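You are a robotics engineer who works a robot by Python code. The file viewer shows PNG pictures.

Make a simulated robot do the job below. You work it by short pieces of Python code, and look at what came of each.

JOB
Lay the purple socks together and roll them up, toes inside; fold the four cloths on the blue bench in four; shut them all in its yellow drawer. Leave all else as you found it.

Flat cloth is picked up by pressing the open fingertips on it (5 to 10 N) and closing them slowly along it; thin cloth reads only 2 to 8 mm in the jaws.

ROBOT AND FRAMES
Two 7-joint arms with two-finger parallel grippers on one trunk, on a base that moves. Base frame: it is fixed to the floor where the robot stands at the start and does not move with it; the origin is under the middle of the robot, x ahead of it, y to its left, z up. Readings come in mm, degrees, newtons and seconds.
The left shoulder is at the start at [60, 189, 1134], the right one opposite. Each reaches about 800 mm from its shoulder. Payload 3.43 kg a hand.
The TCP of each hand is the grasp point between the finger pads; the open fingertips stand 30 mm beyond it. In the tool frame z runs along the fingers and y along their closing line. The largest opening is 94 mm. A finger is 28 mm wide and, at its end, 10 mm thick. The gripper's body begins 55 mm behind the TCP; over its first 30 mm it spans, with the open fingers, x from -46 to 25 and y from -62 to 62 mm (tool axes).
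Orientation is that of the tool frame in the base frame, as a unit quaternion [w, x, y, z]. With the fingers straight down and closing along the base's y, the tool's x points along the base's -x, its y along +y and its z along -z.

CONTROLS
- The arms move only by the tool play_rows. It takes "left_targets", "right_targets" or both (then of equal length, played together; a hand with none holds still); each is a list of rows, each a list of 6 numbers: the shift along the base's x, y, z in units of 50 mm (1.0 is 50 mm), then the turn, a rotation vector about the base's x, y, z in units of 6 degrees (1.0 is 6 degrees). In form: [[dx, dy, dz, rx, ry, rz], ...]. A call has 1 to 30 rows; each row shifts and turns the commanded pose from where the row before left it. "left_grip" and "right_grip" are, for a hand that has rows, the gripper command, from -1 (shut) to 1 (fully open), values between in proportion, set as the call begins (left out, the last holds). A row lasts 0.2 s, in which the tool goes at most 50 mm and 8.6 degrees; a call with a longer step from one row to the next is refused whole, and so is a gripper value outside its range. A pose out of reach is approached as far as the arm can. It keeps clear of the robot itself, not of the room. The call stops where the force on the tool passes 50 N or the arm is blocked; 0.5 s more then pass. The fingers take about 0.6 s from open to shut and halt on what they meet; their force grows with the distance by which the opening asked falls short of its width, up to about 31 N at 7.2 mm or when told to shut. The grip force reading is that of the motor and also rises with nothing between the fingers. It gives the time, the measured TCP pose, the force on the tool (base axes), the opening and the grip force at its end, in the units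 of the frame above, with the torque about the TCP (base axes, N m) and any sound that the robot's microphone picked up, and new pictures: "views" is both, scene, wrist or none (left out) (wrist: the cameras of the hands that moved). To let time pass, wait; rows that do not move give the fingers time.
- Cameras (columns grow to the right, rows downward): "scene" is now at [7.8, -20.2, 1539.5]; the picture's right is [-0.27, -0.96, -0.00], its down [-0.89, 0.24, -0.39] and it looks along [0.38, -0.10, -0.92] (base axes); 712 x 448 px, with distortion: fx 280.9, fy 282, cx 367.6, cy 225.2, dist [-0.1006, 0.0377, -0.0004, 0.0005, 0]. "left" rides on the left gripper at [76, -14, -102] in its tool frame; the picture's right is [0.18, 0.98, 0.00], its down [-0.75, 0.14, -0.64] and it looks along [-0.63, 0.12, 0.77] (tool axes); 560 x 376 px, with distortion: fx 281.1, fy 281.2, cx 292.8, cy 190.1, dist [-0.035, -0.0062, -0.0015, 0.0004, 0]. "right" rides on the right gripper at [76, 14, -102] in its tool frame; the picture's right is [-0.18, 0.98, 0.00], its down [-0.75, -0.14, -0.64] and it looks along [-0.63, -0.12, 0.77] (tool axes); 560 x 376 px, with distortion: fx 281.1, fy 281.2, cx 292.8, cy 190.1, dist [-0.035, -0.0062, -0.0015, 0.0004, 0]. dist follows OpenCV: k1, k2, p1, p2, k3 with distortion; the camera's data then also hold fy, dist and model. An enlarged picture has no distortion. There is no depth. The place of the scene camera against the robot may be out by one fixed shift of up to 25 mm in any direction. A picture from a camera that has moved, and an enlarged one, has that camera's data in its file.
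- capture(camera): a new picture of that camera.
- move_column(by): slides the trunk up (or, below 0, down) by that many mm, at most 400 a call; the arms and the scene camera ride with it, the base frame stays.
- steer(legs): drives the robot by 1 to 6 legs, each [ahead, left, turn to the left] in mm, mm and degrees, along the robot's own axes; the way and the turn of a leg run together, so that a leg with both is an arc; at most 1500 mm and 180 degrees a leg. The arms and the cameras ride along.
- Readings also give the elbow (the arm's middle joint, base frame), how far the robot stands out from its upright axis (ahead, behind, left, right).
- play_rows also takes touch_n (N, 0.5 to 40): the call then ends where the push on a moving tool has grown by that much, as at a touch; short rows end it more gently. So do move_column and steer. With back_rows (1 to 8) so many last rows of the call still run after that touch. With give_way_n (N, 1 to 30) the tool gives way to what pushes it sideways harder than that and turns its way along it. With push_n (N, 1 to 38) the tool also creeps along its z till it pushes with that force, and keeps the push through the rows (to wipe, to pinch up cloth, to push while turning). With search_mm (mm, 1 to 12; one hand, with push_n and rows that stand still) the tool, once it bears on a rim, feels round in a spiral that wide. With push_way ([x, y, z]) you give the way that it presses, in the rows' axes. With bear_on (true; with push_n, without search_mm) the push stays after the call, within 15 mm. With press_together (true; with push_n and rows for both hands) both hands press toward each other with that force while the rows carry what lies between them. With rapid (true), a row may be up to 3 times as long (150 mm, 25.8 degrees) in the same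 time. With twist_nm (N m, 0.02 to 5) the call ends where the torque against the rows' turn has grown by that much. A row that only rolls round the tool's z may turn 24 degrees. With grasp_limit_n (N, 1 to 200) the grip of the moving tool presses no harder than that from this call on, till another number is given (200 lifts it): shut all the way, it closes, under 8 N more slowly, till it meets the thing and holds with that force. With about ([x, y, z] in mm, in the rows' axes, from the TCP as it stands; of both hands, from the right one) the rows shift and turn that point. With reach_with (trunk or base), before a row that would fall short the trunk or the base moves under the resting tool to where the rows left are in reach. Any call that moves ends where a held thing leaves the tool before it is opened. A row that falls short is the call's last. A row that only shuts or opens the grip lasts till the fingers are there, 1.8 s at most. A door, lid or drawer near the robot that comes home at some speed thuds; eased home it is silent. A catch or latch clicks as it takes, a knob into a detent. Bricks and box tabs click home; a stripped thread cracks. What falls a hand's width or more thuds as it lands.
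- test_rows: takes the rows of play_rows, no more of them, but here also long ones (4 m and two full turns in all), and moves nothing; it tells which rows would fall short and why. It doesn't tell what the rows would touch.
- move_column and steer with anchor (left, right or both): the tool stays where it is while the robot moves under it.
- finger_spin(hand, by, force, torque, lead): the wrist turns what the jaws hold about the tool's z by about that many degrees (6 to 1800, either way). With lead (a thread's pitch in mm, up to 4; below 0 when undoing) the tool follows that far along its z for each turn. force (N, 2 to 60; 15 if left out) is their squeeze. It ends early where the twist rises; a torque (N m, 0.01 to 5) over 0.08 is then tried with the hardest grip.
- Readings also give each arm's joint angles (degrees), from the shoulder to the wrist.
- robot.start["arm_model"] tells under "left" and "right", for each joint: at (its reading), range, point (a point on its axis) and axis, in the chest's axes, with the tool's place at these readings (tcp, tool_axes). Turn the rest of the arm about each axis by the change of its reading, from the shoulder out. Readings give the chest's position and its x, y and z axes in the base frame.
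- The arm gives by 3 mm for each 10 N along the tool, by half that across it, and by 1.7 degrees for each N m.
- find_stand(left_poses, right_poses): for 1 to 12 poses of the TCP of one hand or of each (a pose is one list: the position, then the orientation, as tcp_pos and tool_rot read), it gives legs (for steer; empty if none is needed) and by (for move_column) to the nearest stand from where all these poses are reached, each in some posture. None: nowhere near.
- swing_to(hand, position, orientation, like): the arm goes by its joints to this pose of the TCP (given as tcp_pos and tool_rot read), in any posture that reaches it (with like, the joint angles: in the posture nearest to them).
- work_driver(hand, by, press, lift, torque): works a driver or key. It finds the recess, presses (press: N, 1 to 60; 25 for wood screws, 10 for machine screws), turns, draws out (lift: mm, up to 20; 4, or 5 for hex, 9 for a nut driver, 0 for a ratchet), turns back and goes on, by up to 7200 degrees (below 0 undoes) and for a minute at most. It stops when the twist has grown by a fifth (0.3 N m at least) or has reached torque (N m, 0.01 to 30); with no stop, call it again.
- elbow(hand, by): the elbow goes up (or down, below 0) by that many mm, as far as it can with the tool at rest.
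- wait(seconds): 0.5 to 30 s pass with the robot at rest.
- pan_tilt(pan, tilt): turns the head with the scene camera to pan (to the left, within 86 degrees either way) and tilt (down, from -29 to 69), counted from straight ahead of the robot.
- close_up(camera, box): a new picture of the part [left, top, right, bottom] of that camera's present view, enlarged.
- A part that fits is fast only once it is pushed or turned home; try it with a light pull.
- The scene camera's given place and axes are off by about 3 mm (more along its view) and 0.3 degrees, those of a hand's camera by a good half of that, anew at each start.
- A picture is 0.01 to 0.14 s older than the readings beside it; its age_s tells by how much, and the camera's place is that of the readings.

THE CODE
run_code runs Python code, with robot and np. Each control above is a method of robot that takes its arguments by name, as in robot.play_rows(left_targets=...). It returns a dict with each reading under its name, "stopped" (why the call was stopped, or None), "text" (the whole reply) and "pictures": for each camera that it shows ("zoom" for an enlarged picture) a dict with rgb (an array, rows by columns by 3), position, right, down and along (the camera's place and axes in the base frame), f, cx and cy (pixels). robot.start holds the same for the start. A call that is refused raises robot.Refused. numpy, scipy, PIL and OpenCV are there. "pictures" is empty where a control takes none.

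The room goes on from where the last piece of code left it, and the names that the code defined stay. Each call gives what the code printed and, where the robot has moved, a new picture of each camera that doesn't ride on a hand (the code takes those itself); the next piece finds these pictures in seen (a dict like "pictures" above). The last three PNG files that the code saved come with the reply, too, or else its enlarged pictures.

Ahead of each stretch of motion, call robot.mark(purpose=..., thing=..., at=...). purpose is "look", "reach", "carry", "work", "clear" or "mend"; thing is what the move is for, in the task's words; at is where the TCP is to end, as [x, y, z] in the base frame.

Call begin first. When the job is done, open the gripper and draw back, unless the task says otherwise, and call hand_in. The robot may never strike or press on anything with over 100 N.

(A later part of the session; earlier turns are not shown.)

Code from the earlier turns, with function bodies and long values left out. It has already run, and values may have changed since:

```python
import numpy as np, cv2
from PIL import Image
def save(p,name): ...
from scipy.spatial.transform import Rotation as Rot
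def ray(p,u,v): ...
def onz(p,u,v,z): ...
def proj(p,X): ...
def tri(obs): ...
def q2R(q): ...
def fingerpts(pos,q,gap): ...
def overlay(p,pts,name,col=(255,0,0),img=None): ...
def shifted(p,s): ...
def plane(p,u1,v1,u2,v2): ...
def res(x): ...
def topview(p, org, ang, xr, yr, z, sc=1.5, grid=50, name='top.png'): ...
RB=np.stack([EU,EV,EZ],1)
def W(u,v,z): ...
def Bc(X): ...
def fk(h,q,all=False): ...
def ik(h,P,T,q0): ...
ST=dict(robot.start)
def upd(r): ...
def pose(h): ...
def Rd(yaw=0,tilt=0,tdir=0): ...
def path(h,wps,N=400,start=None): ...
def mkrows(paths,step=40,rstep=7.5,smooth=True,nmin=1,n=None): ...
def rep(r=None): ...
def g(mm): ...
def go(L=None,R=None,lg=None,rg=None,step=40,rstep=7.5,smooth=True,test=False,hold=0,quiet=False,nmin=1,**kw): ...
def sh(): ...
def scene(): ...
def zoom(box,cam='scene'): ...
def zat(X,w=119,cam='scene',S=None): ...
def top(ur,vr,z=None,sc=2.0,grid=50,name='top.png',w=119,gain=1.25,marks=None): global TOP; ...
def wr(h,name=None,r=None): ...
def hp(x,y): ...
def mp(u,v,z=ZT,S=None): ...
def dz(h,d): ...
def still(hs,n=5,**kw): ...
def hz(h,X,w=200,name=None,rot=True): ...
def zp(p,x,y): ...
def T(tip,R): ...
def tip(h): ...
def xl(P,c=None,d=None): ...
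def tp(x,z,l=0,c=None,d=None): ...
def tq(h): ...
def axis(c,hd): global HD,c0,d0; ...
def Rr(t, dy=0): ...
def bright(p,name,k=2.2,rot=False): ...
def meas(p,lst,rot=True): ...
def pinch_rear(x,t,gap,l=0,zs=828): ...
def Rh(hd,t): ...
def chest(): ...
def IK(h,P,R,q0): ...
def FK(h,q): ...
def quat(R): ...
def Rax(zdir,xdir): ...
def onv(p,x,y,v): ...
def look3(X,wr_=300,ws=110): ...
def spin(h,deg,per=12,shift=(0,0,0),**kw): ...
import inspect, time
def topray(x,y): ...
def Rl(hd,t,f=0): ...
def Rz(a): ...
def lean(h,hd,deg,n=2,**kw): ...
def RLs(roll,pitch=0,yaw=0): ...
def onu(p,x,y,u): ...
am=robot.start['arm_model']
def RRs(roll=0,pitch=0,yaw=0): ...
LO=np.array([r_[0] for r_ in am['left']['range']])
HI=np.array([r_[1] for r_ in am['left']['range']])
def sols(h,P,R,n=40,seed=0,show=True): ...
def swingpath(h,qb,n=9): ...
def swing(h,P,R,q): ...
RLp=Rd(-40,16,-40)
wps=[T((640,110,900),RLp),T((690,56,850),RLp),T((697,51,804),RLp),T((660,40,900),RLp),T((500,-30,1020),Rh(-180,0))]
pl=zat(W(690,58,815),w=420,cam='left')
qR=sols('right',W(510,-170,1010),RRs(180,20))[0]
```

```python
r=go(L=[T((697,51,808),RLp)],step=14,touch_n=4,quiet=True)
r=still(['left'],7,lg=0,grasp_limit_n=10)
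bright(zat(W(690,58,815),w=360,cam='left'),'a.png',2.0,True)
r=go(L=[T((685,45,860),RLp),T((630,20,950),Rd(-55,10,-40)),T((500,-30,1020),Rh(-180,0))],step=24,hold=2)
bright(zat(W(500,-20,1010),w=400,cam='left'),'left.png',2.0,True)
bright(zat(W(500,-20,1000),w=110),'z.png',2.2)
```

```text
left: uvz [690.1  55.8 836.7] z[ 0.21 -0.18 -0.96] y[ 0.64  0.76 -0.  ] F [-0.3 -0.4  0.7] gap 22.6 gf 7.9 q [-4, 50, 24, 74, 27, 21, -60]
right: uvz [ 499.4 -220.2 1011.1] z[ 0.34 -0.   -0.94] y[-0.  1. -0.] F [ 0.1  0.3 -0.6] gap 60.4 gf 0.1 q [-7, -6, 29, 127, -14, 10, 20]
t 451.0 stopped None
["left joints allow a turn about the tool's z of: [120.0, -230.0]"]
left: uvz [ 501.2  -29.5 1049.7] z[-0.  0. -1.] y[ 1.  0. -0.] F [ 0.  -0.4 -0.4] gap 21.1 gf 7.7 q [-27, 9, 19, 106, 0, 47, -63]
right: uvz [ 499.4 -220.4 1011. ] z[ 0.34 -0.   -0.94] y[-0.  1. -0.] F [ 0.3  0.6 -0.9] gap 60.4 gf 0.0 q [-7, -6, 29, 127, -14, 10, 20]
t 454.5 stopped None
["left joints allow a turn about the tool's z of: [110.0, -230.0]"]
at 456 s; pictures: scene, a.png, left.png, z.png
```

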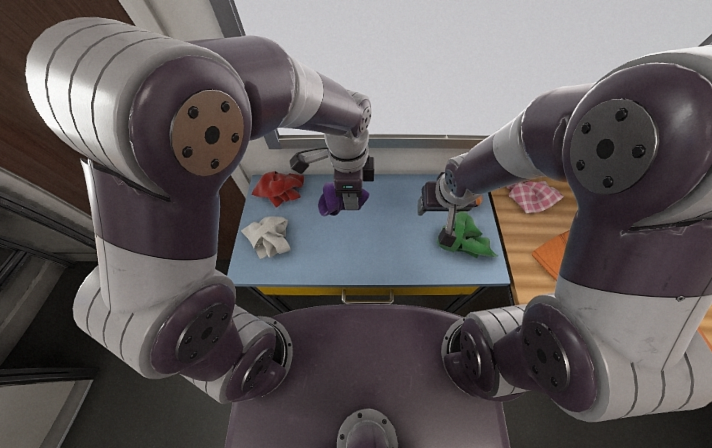

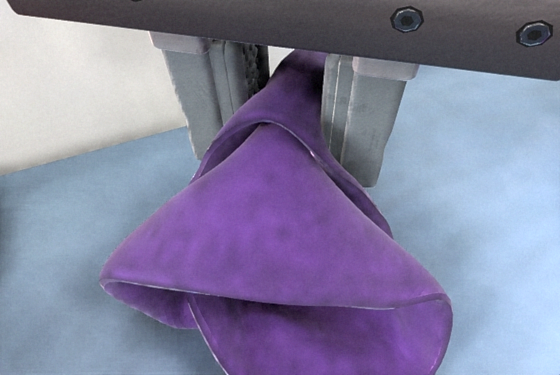

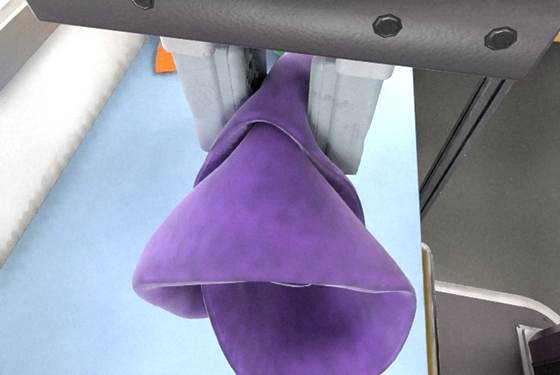

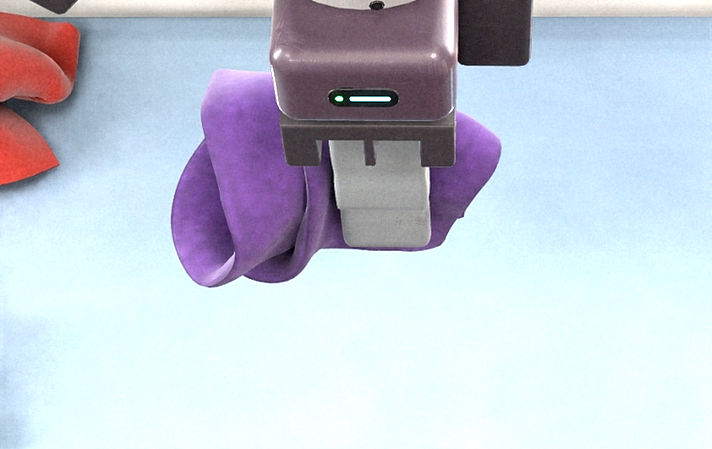

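```python
robot.mark(purpose='mend',thing='purple socks (cuffs)',at=W(510,-170,1010).tolist())
swing('right',W(510,-170,1000),RRs(180,20),qR)
pr=zat(W(505,-40,1010),w=220,cam='right');bright(pr,'right.png',2.6,True)
wr('right','b.png')
```

```text
left: uvz [ 501.3  -30.4 1049.8] z[ 0.  0. -1.] y[ 1.   -0.01  0.  ] F [-0.2 -0.1 -0.4] gap 21.1 gf 8.7 q [-27, 10, 16, 107, 0, 46, -63]
right: uvz [ 510.  -170.4  999.5] z[-0.    0.94 -0.34] y[-1. -0.  0.] F [-1.2 -0.7 -1.3] gap 60.4 gf 0.0 q [20, 30, 29, 105, -114, -76, 15]
t 457.9 stopped None
at 458 s; pictures: scene, right.png, b.png
```

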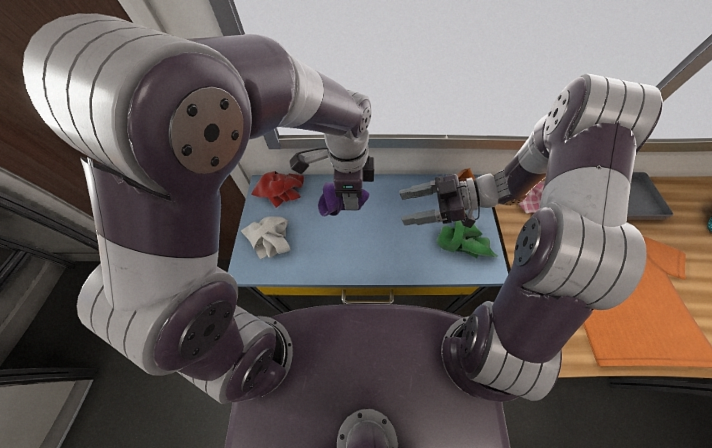

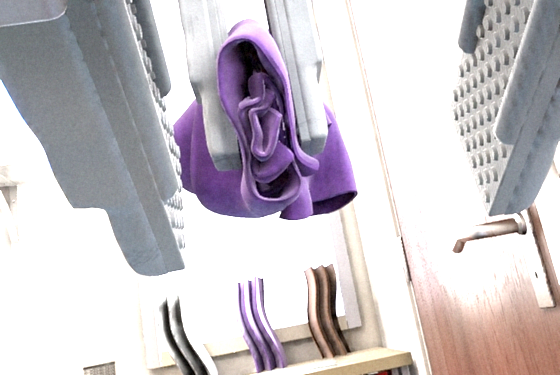

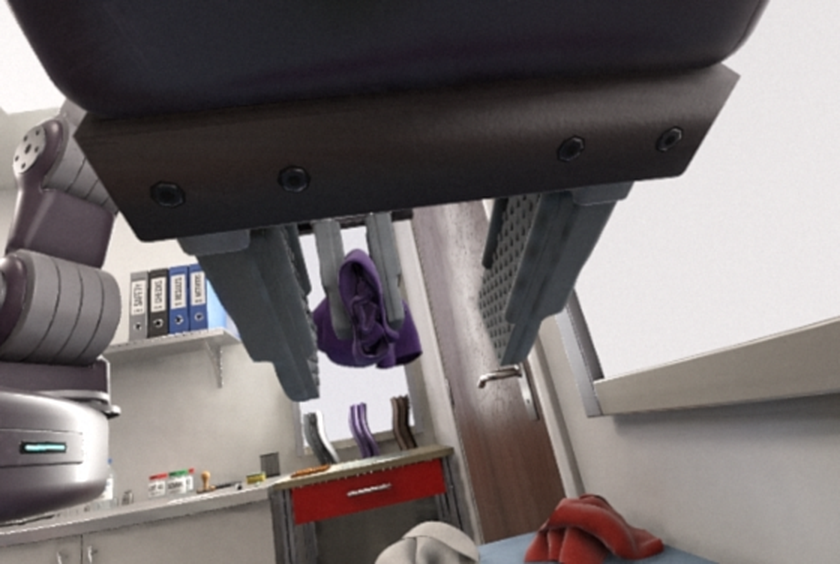

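```python
pr=zat(W(502,-55,1030),w=100,cam='right')
def big(p,name,k=2.6,rot=True,s=2):
    im=Image.fromarray((255*np.clip(p['rgb']/255*k,0,1)**0.85).astype(np.uint8))
    if rot: im=im.rotate(180)
    im.resize((im.width*s,im.height*s),Image.LANCZOS).save(name)
big(pr,'right.png',2.6)
pl=zat(W(500,10,1015),w=300,cam='left');big(pl,'left.png',2.0)
```

```text
at 458 s; pictures: right.png, left.png
```

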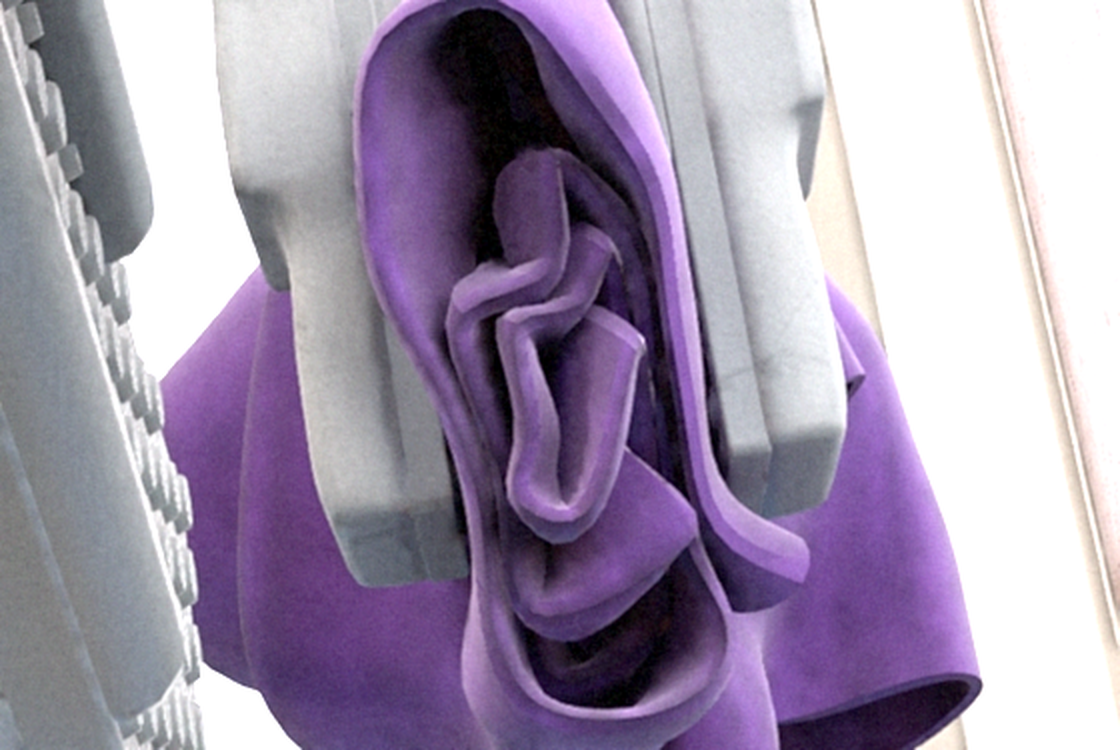

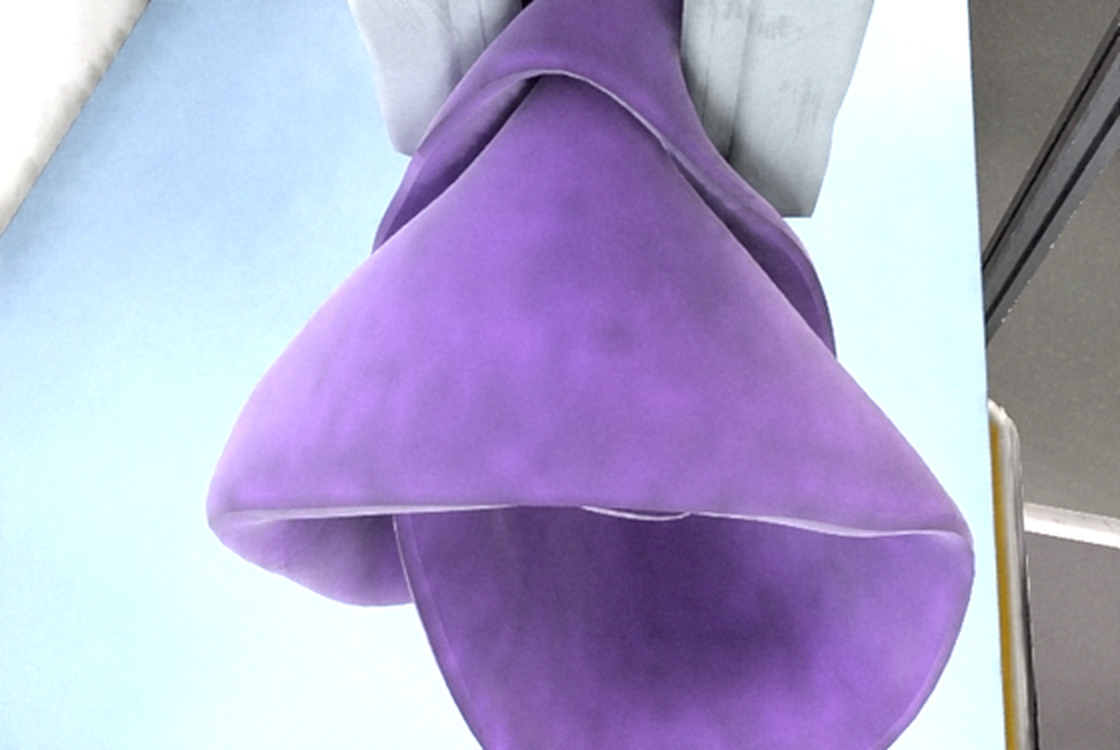

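```python
pw=zat(W(502,-50,1025),w=150,cam='right');big(pw,'right.png',2.6)
ps=zat(W(500,-20,1010),w=80);bright(ps,'z.png',2.4)
def ov(p,x,y,v,s=2): return onv(p,*zp(p,x/s,y/s),v)
for nm,xy,v in [('nearTip',(410,515),-44),('nearTipL',(415,582),-17),('farTip',(800,430),-44),('farTipL',(790,512),-17),('lobe',(775,608),-60),('Nloop',(600,715),-58),('coretop',(540,150),-55),('looptop',(470,5),-60),('toe',(560,640),-50)]:
    print(nm,ov(pr,*xy,v))
print(tip('left'))
```

```text
nearTip [ 488.4  -44.  1023.2]
nearTipL [ 487.3  -17.  1023.6]
farTip [ 520.5  -44.  1025.1]
farTipL [ 521.1  -17.  1024.5]
lobe [ 514.6  -60.  1007.9]
Nloop [ 500.6  -58.  1002.5]
coretop [ 502.8  -55.  1048.4]
looptop [ 498.9  -60.  1059.5]
toe [ 498.6  -50.  1010.1]
[ 501.31414079  -30.23229996 1019.8003002 ]
at 458 s; pictures: right.png, z.png
```

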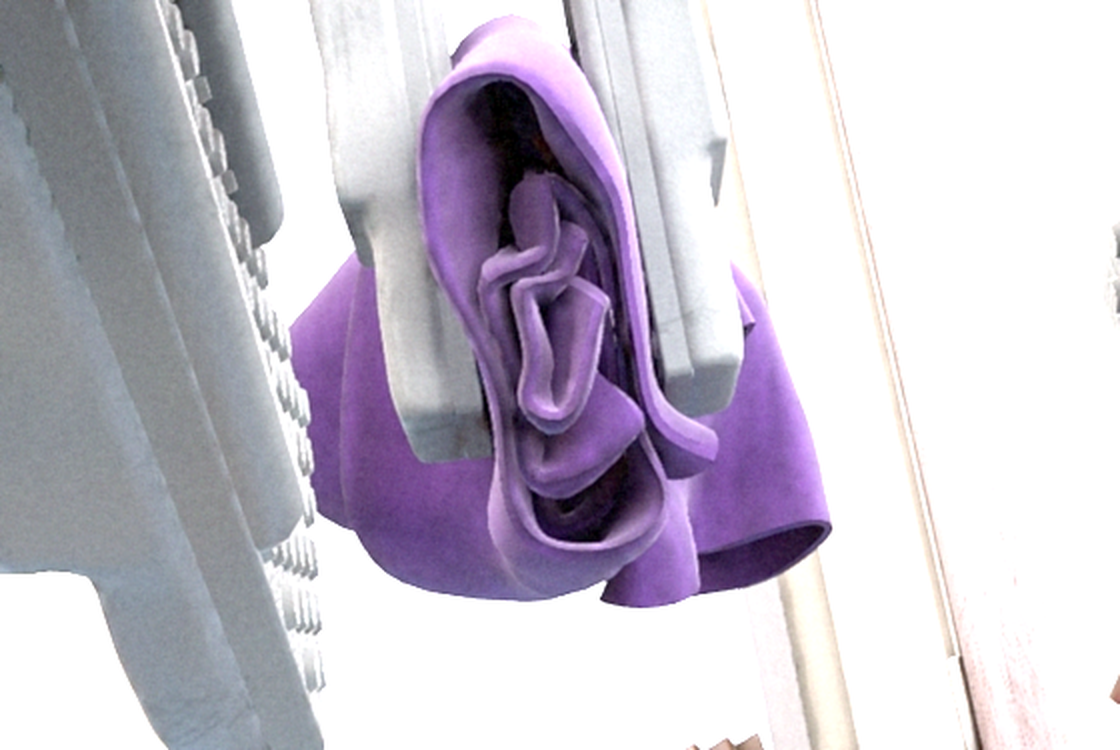

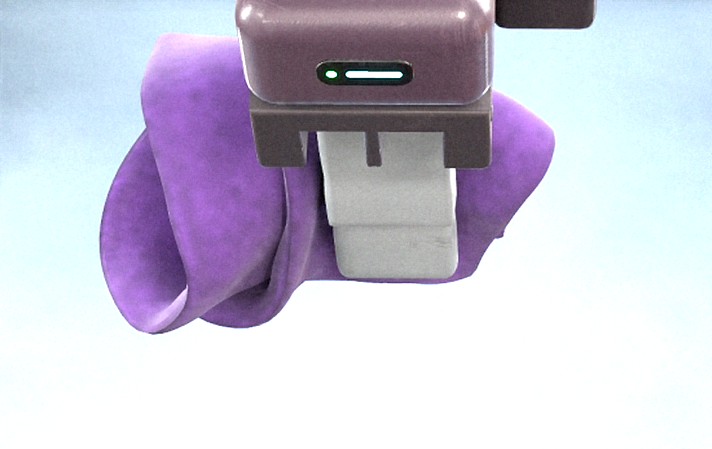

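```python
r=go(R=[(W(504,-110,1007),RRs(180,4)),(W(503,-52,1008),RRs(180,0))],rg=66,step=18,rstep=6)
pw=zat(W(502,-45,1025),w=260,cam='right');big(pw,'right.png',2.6)
P,R=pose('right')
bright(zat(W(500,-30,1010),w=90),'z.png',2.4)
```

```text
left: uvz [ 501.   -29.7 1050.1] z[ 0.  0. -1.] y[ 1.   -0.01  0.  ] F [-0.2 -0.3 -0.5] gap 21.1 gf 8.5 q [-27, 10, 16, 107, 0, 46, -63]
right: uvz [ 502.9  -51.3 1008.9] z[-0.  1.  0.] y[-1. -0.  0.] F [-1.8 -0.3 -1.9] gap 66.5 gf 0.0 q [1, 37, 34, 104, -92, -90, 4]
t 459.8 stopped None
["right joints allow a turn about the tool's z of: [170.0, -190.0]"]
at 460 s; pictures: scene, right.png, z.png
```

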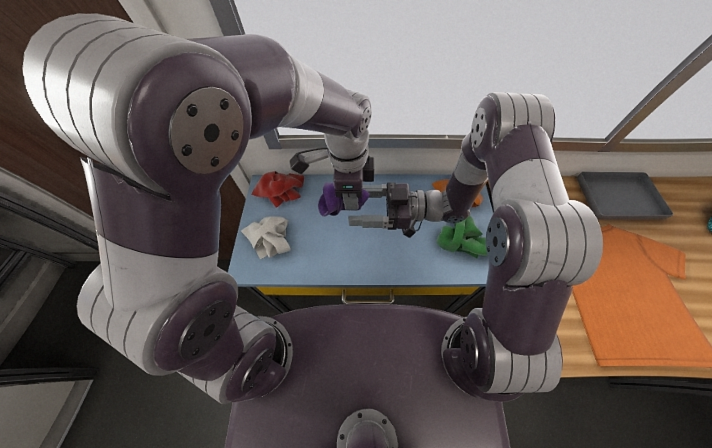

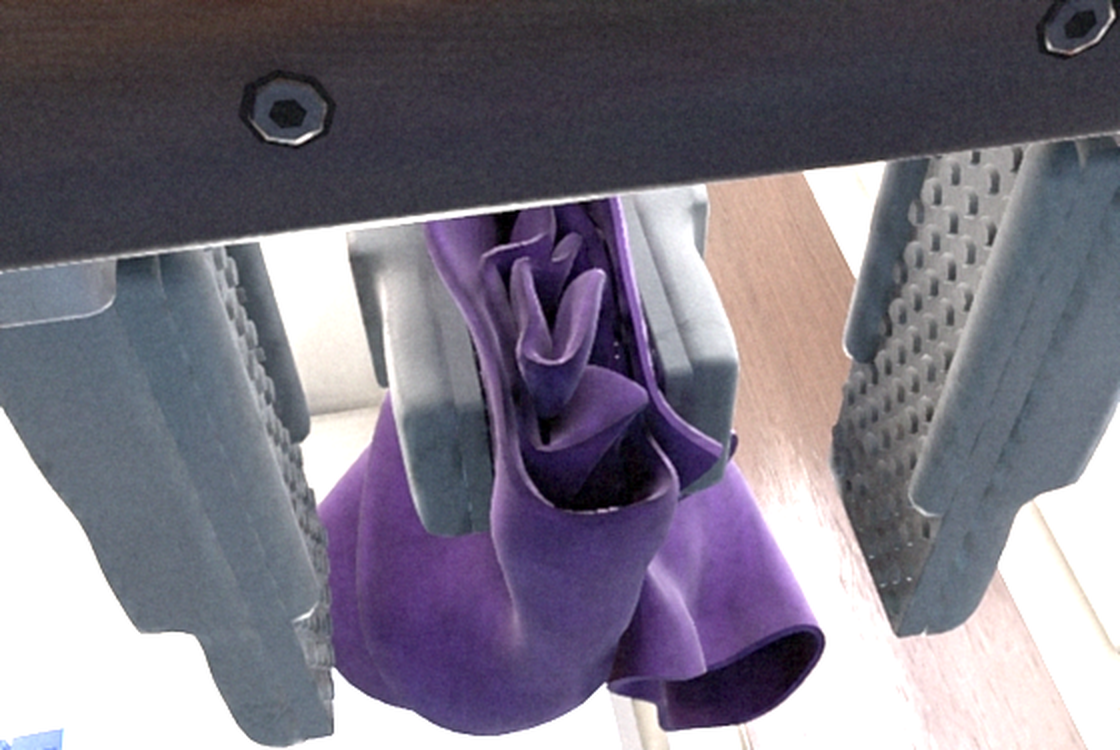

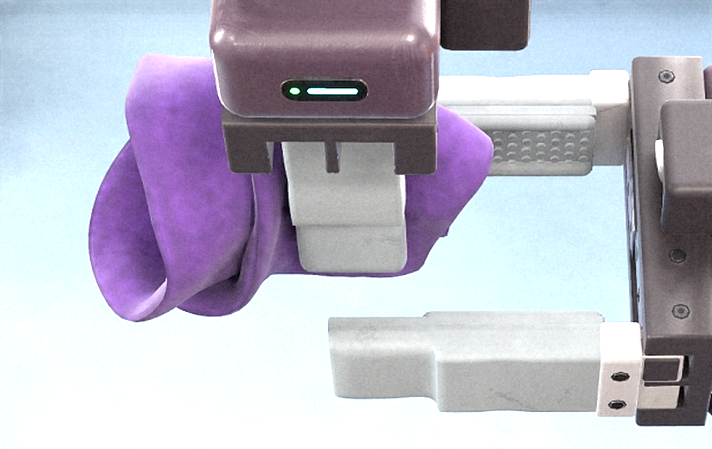

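```python
zs=[]
for nm,xy,v in [('nearTip',(430,400),-44),('nearTipL',(455,535),-17),('farTip',(710,370),-44)]:
    X=ov(pw,*xy,v);zs.append(X[2]);print(nm,X)
if min(zs)<1023.5:
    P,R=pose('right');go(R=[(P+[0,0,min(zs)-1024.5],None)],quiet=True)
r=still(['right'],6,rg=0,grasp_limit_n=15)
pw=zat(W(502,-45,1025),w=260,cam='right');big(pw,'right.png',2.6)
```

```text
nearTip [ 486.5  -44.  1024.7]
nearTipL [ 487.   -17.  1023.2]
farTip [ 520.2  -44.  1022.9]
left: uvz [ 501.3  -30.1 1050.4] z[ 0.  0. -1.] y[ 1. -0.  0.] F [ 0.7 -0.5 -0.7] gap 20.7 gf 8.2 q [-27, 10, 16, 107, 0, 46, -63]
right: uvz [ 502.5  -51.9 1007.3] z[0.   1.   0.01] y[-1.  0. -0.] F [-2.7 -0.4 -2. ] gap 11.4 gf 13.2 q [1, 38, 35, 104, -91, -90, 4]
t 464.1 stopped None
["right joints allow a turn about the tool's z of: [170.0, -190.0]"]
at 464 s; pictures: scene, right.png
```

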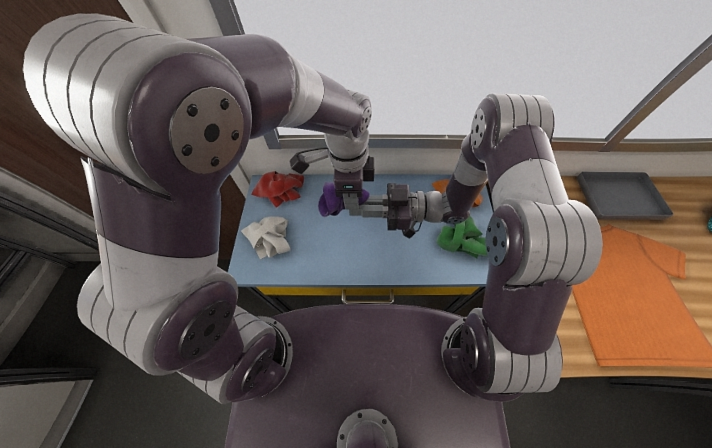

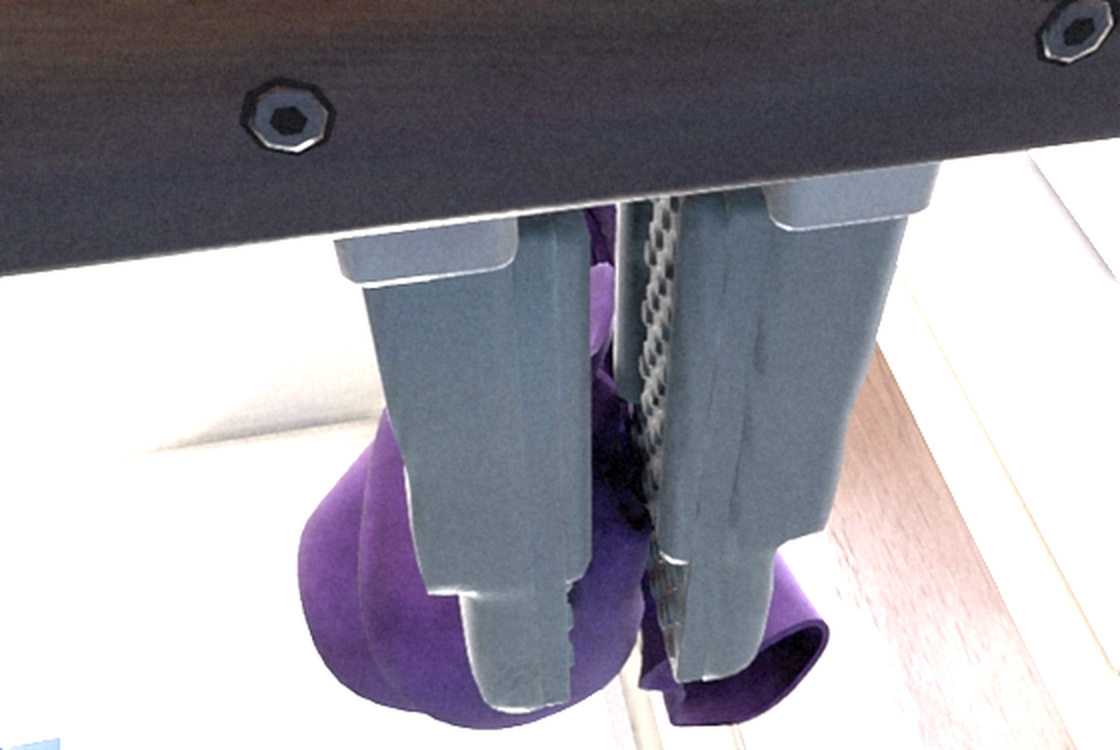

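```python
still(['left'],2,lg=27,quiet=True)
r=go(L=[T((501,-27,1044),Rh(-180,0))],step=8,quiet=True)
bright(zat(W(500,-10,1045),w=300,cam='left'),'a.png',2.0,True)
r=still(['left'],6,lg=0,grasp_limit_n=15)
bright(zat(W(500,-10,1045),w=300,cam='left'),'left.png',2.0,True)
bright(zat(W(500,-30,1030),w=90),'z.png',2.4)
```

```text
left: uvz [ 500.7  -26.5 1073.3] z[-0.   -0.01 -1.  ] y[ 1.  0. -0.] F [ 0.5 -0.5 -0.4] gap 17.3 gf 12.9 q [-26, 8, 15, 107, 1, 50, -64]
right: uvz [ 502.5  -51.9 1007. ] z[0.   1.   0.01] y[-1.  0. -0.] F [-2.6 -0.4 -1.3] gap 11.4 gf 13.6 q [1, 38, 35, 104, -91, -90, 4]
t 468.4 stopped None
["left joints allow a turn about the tool's z of: [110.0, -230.0]"]
at 468 s; pictures: scene, a.png, left.png, z.png
```

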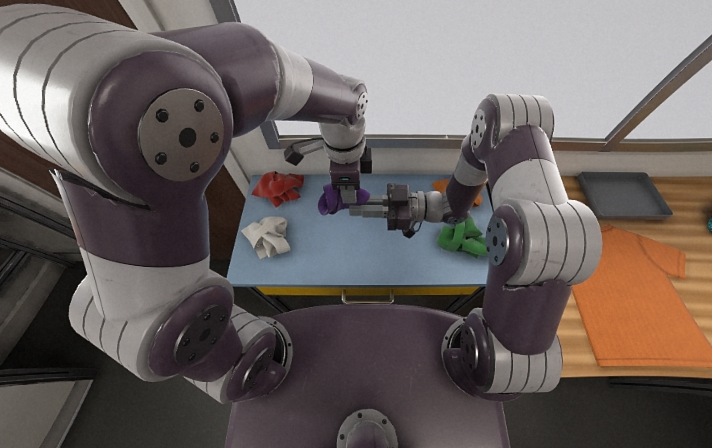

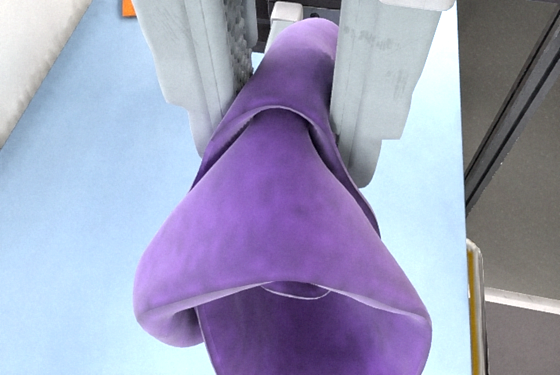

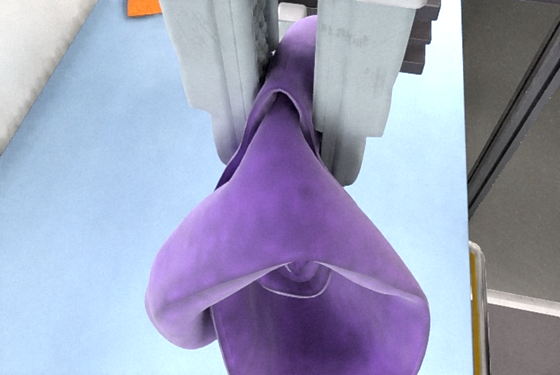

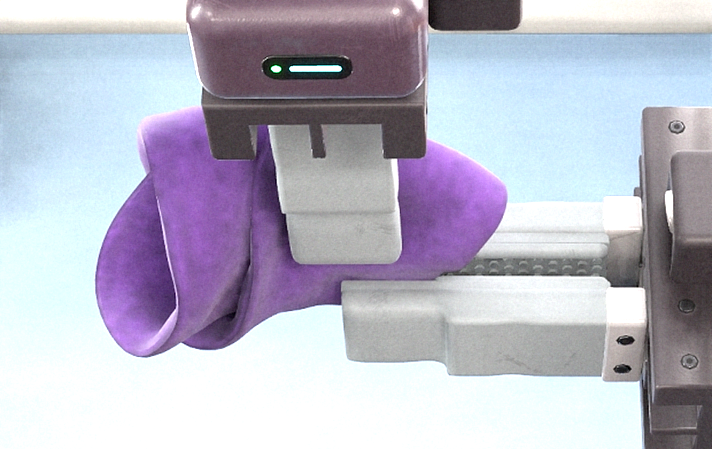

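```python
pl=zat(W(500,-10,1045),w=220,cam='left');big(pl,'left.png',2.2)
ps=zat(W(500,-30,1030),w=90)
print(tip('left'))
for v in(-12,-5,2): print(v,[proj(pl,W(500,v,z))[0].round(0) for z in (1044,1054,1064,1074)])
print([ (np.array(zp(pl,*proj(pl,W(500,-8,z))[0]))*2).round(0) for z in (1044,1054,1064,1074)])
print([ (np.array(zp(pl,*proj(pl,W(500,-40,z))[0]))*2).round(0) for z in (1044,1054,1064,1074)])
print([ (proj(ps,W(500,-70,z))[0]).round(0) for z in (1044,1054,1064,1074)])
```

```text
[ 500.66247854  -26.793409   1043.30120064]
-12 [array([277., 197.]), array([278., 221.]), array([279., 247.]), array([279., 278.])]
-5 [array([285., 164.]), array([286., 187.]), array([287., 213.]), array([288., 242.])]
2 [array([292., 129.]), array([294., 151.]), array([295., 175.]), array([297., 203.])]
[array([555., 391.]), array([554., 345.]), array([552., 292.]), array([550., 233.])]
[array([613., 130.]), array([614.,  76.]), array([616.,  17.]), array([618., -49.])]
[array([506., 197.]), array([506., 175.]), array([506., 152.]), array([506., 128.])]
at 468 s; pictures: left.png
```

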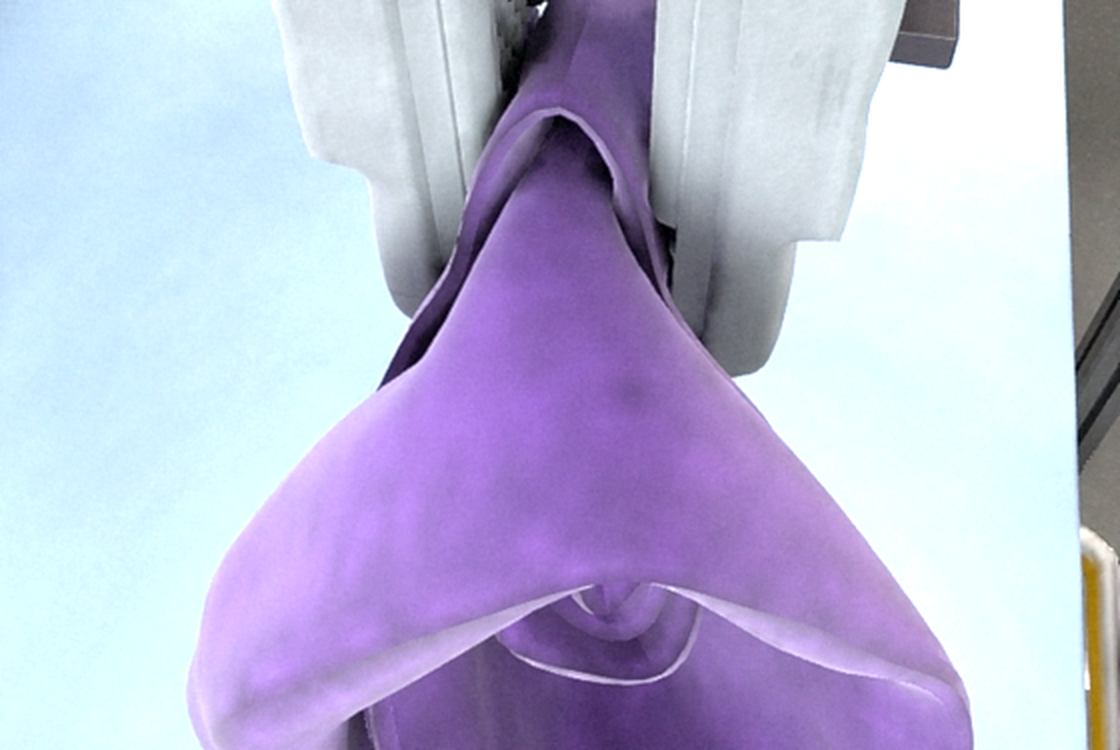

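```python
still(['left'],2,lg=23,quiet=True)
r=go(L=[T((501,-25,1058),Rh(-180,0))],step=8,quiet=True)
r=still(['left'],6,lg=0,grasp_limit_n=15)
pl=zat(W(500,-10,1055),w=220,cam='left');big(pl,'left.png',2.2)
bright(zat(W(500,-30,1035),w=90),'z.png',2.4)
```

```text
left: uvz [ 501.2  -25.5 1088.2] z[-0.    0.01 -1.  ] y[ 1.  0. -0.] F [ 0.2 -0.2 -0.2] gap 8.0 gf 14.5 q [-27, 7, 14, 106, 0, 54, -63]
right: uvz [ 502.6  -52.  1006.8] z[0.01 1.   0.  ] y[-1.    0.01  0.  ] F [-1.7 -0.3 -1.9] gap 11.2 gf 12.6 q [1, 38, 35, 104, -91, -90, 4]
t 473.0 stopped None
["left joints allow a turn about the tool's z of: [110.0, -230.0]"]
at 473 s; pictures: scene, left.png, z.png
```

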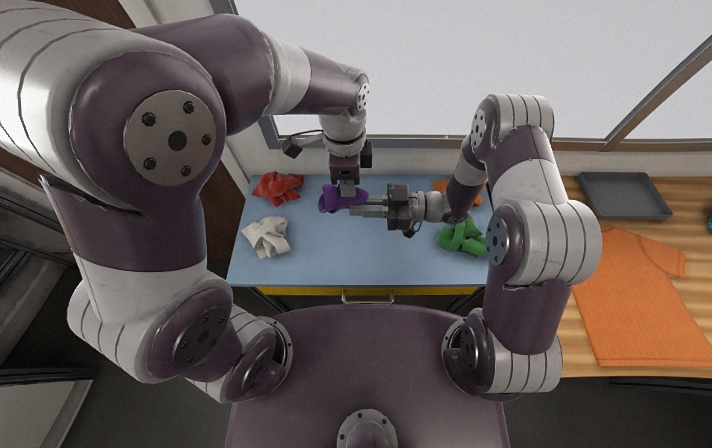

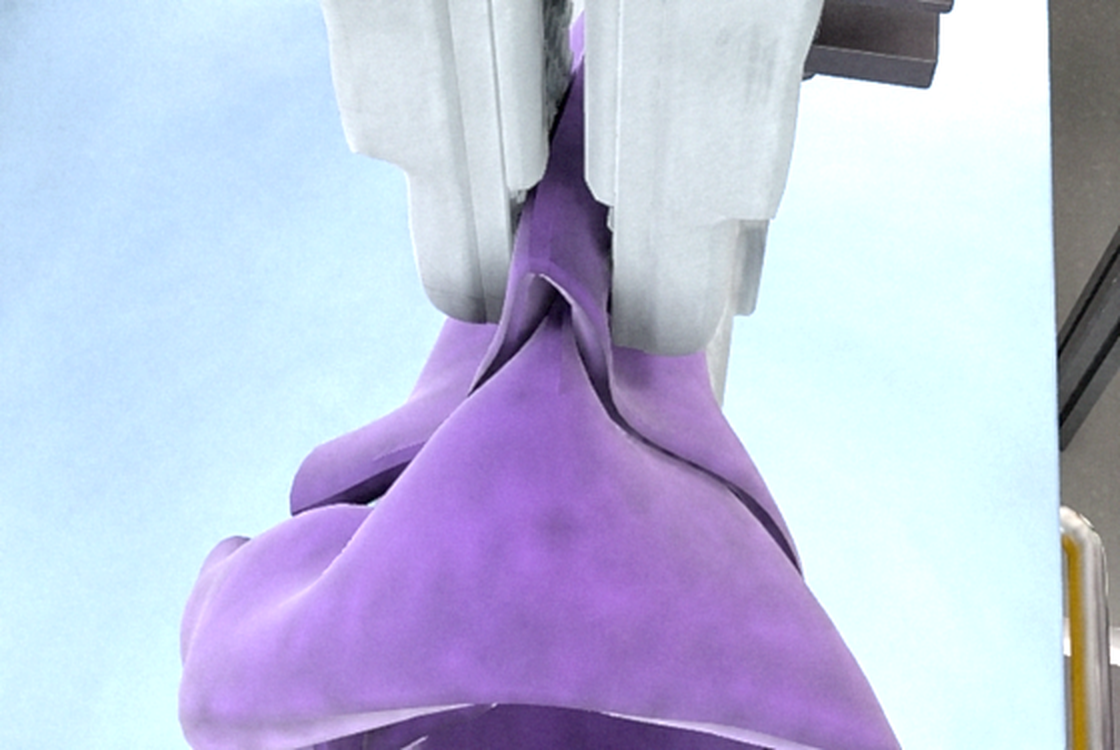

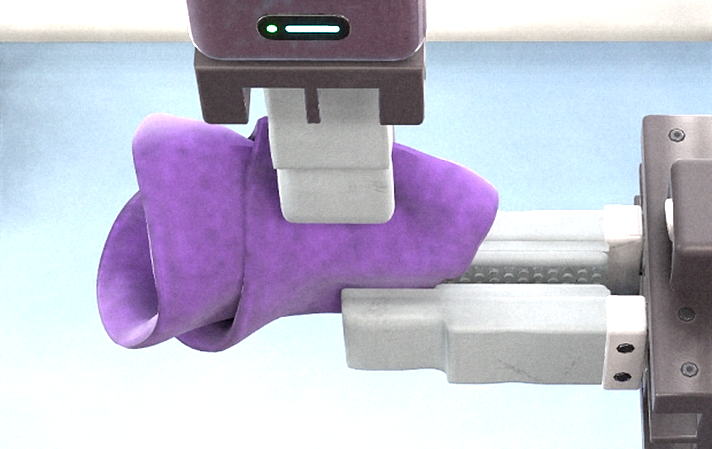

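```python
still(['right'],2,rg=66,quiet=True)
r=go(R=[(W(503,-130,1003),None),(W(503,-190,960),None)],step=22,hold=2)
time.sleep(2)
pr=zat(W(500,-25,940),w=420,cam='right');big(pr,'right.png',2.4,True,1)
wr('right','b.png')
bright(zat(W(500,-30,950),w=130),'z.png',2.4)
```

```text
left: uvz [ 501.   -25.8 1088.3] z[-0.    0.01 -1.  ] y[ 1.  0. -0.] F [ 0.  -0.3 -0.1] gap 8.0 gf 13.9 q [-27, 7, 14, 106, 0, 54, -63]
right: uvz [ 503.  -190.2  960.4] z[0. 1. 0.] y[-1.    0.    0.01] F [-1.7 -0.6 -2. ] gap 66.1 gf 0.0 q [25, 49, 33, 92, -115, -93, 6]
t 476.4 stopped None
["right joints allow a turn about the tool's z of: [170.0, -190.0]"]
at 476 s; pictures: scene, right.png, b.png, z.png
```

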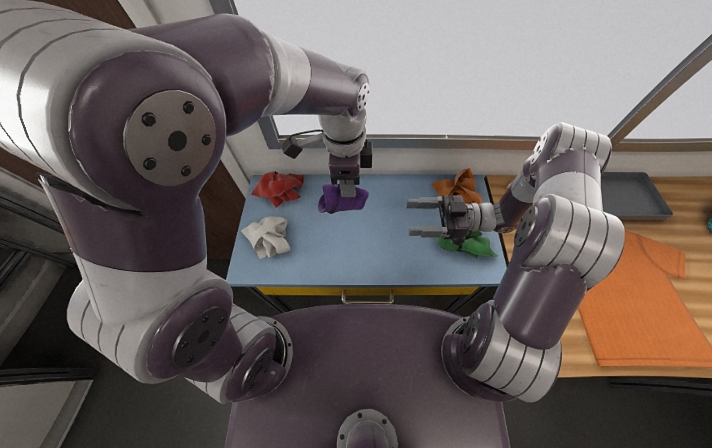

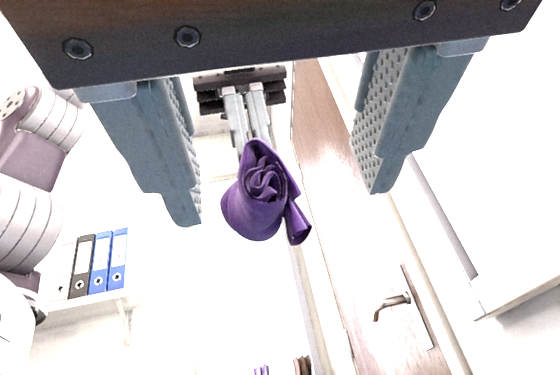

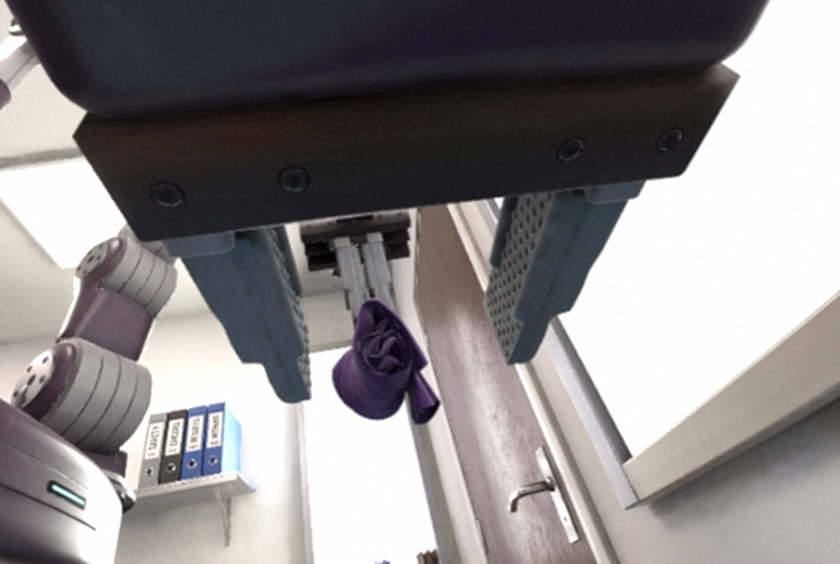

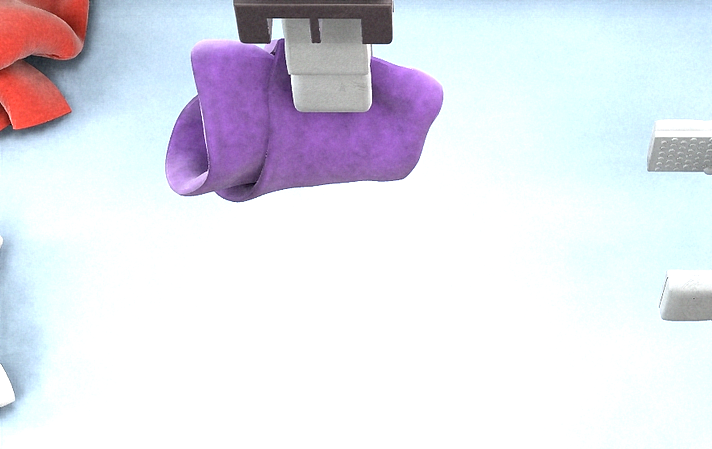

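```python
pr=zat(W(503,-55,1030),w=94,cam='right');big(pr,'right.png',3.0)
pl=zat(W(500,0,1040),w=260,cam='left');big(pl,'left.png',2.2)
```

```text
at 476 s; pictures: right.png, left.png
```

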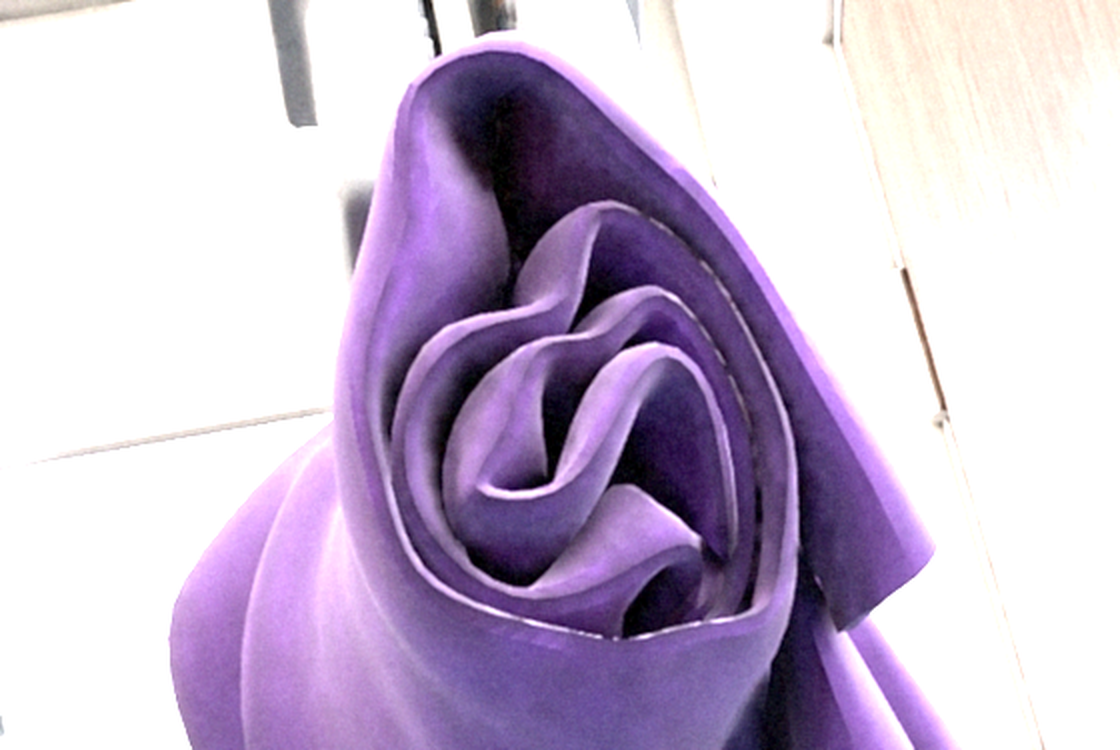

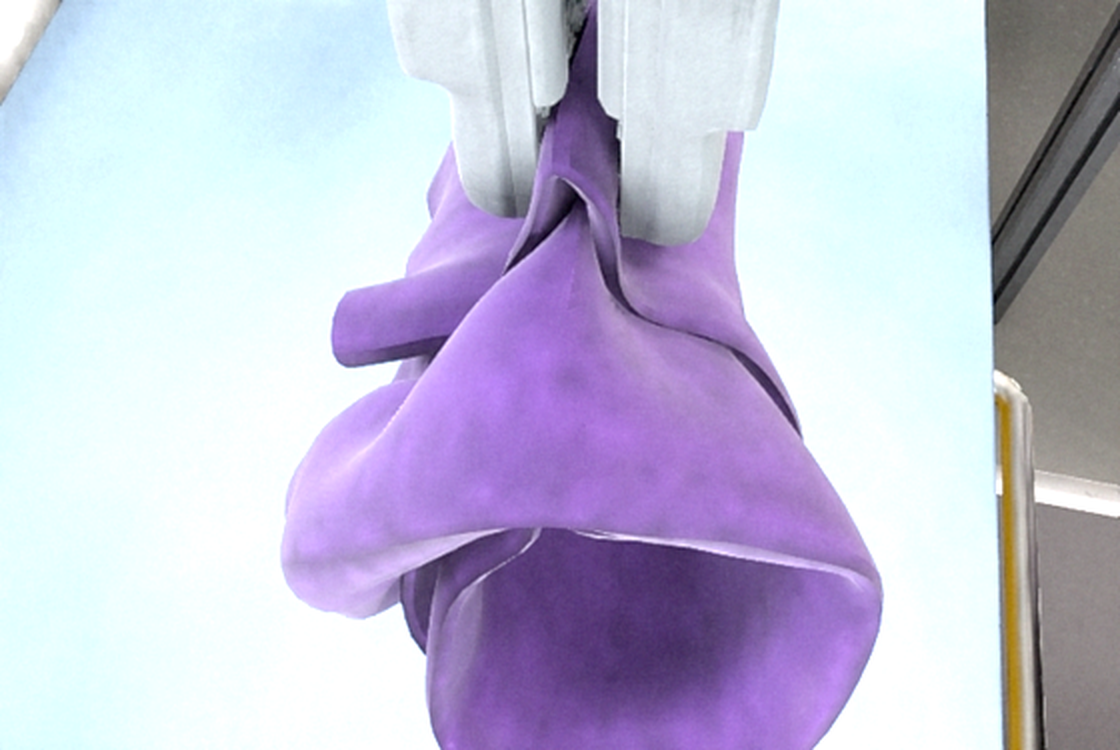

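```python
for nm,xy,v in [('bottom',(620,638),-62),('tail',(840,628),-62),('tail2',(935,550),-65),('near',(340,450),-62),('coretop',(600,205),-62),('looptop',(490,40),-66)]:
    print(nm,ov(pr,*xy,v))
r=go(R=[(W(503,-110,1012),None),(W(503,-66,1016),None)],rg=70,step=22,quiet=True)
r=still(['right'],6,rg=0,grasp_limit_n=10,quiet=True)
still(['left'],2,lg=15,quiet=True)
r=go(L=[T((501,-22,1068),Rh(-180,3))],step=8,quiet=True)
r=still(['left'],5,lg=0,grasp_limit_n=15)
pl=zat(W(500,-10,1065),w=220,cam='left');big(pl,'left.png',2.2)
bright(zat(W(500,-30,1040),w=90),'z.png',2.4)
```

```text
bottom [ 503.6  -62.  1001.4]
tail [520.1 -62.  999.1]
tail2 [ 528.2  -65.  1002.6]
near [ 484.9  -62.  1021.4]
coretop [ 508.8  -62.  1040.5]
looptop [ 502.1  -66.  1056.1]
left: uvz [ 499.4  -23.1 1098.4] z[ 0.05 -0.   -1.  ] y[ 1.   -0.    0.05] F [-0.1 -0.3 -0.3] gap 5.1 gf 16.7 q [-27, 4, 13, 108, -1, 52, -62]
right: uvz [ 503.4  -66.2 1015.9] z[0. 1. 0.] y[-1.  0.  0.] F [-2. -1. -2.] gap 13.7 gf 8.4 q [4, 36, 35, 104, -94, -91, 5]
t 487.0 stopped None
["left joints allow a turn about the tool's z of: [110.0, -230.0]"]
at 487 s; pictures: scene, left.png, z.png
```

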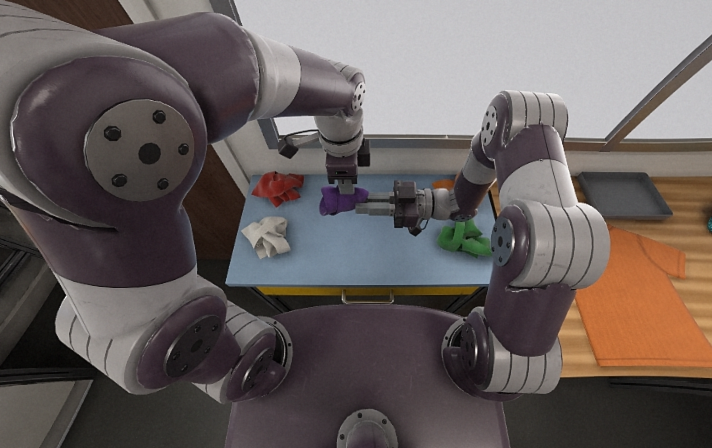

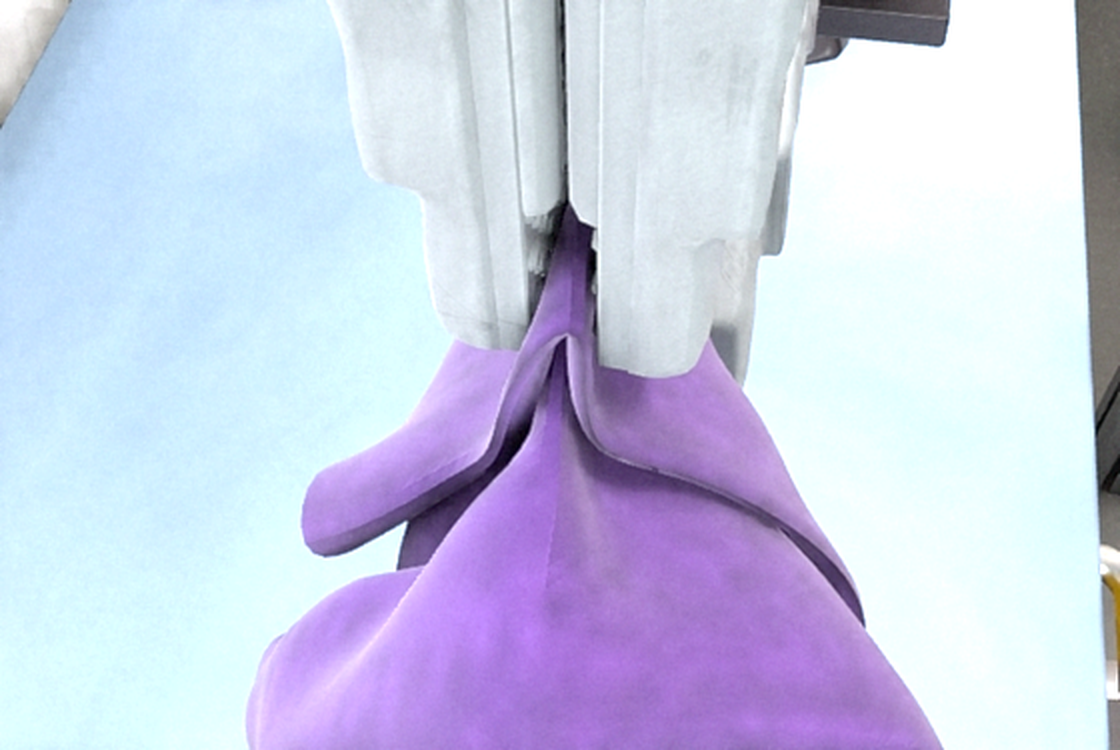

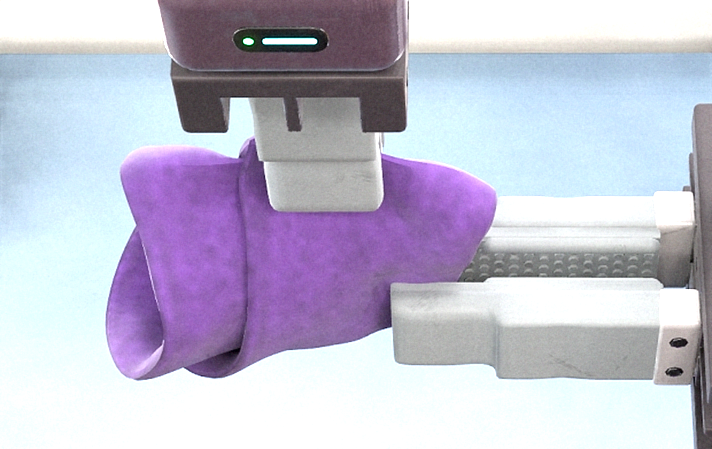

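```python
still(['right'],2,rg=66,quiet=True)
r=go(R=[(W(503,-130,1010),None),(W(503,-190,965),None)],step=22,hold=2)
time.sleep(2)
pr=zat(W(500,-25,950),w=420,cam='right');big(pr,'right.png',2.4,True,2)
bright(zat(W(500,-30,950),w=130),'z.png',2.4)
```

```text
left: uvz [ 499.7  -23.1 1097.8] z[ 0.05 -0.   -1.  ] y[ 1.   -0.    0.05] F [-0.1 -0.  -0.4] gap 5.1 gf 16.8 q [-27, 4, 14, 108, -1, 52, -62]
right: uvz [ 502.8 -189.8  965.5] z[0.01 1.   0.  ] y[-1.    0.01  0.  ] F [-1.9 -0.9 -2.2] gap 65.5 gf 0.0 q [25, 48, 34, 92, -115, -93, 6]
t 490.5 stopped None
["right joints allow a turn about the tool's z of: [170.0, -190.0]"]
at 491 s; pictures: scene, right.png, z.png
```

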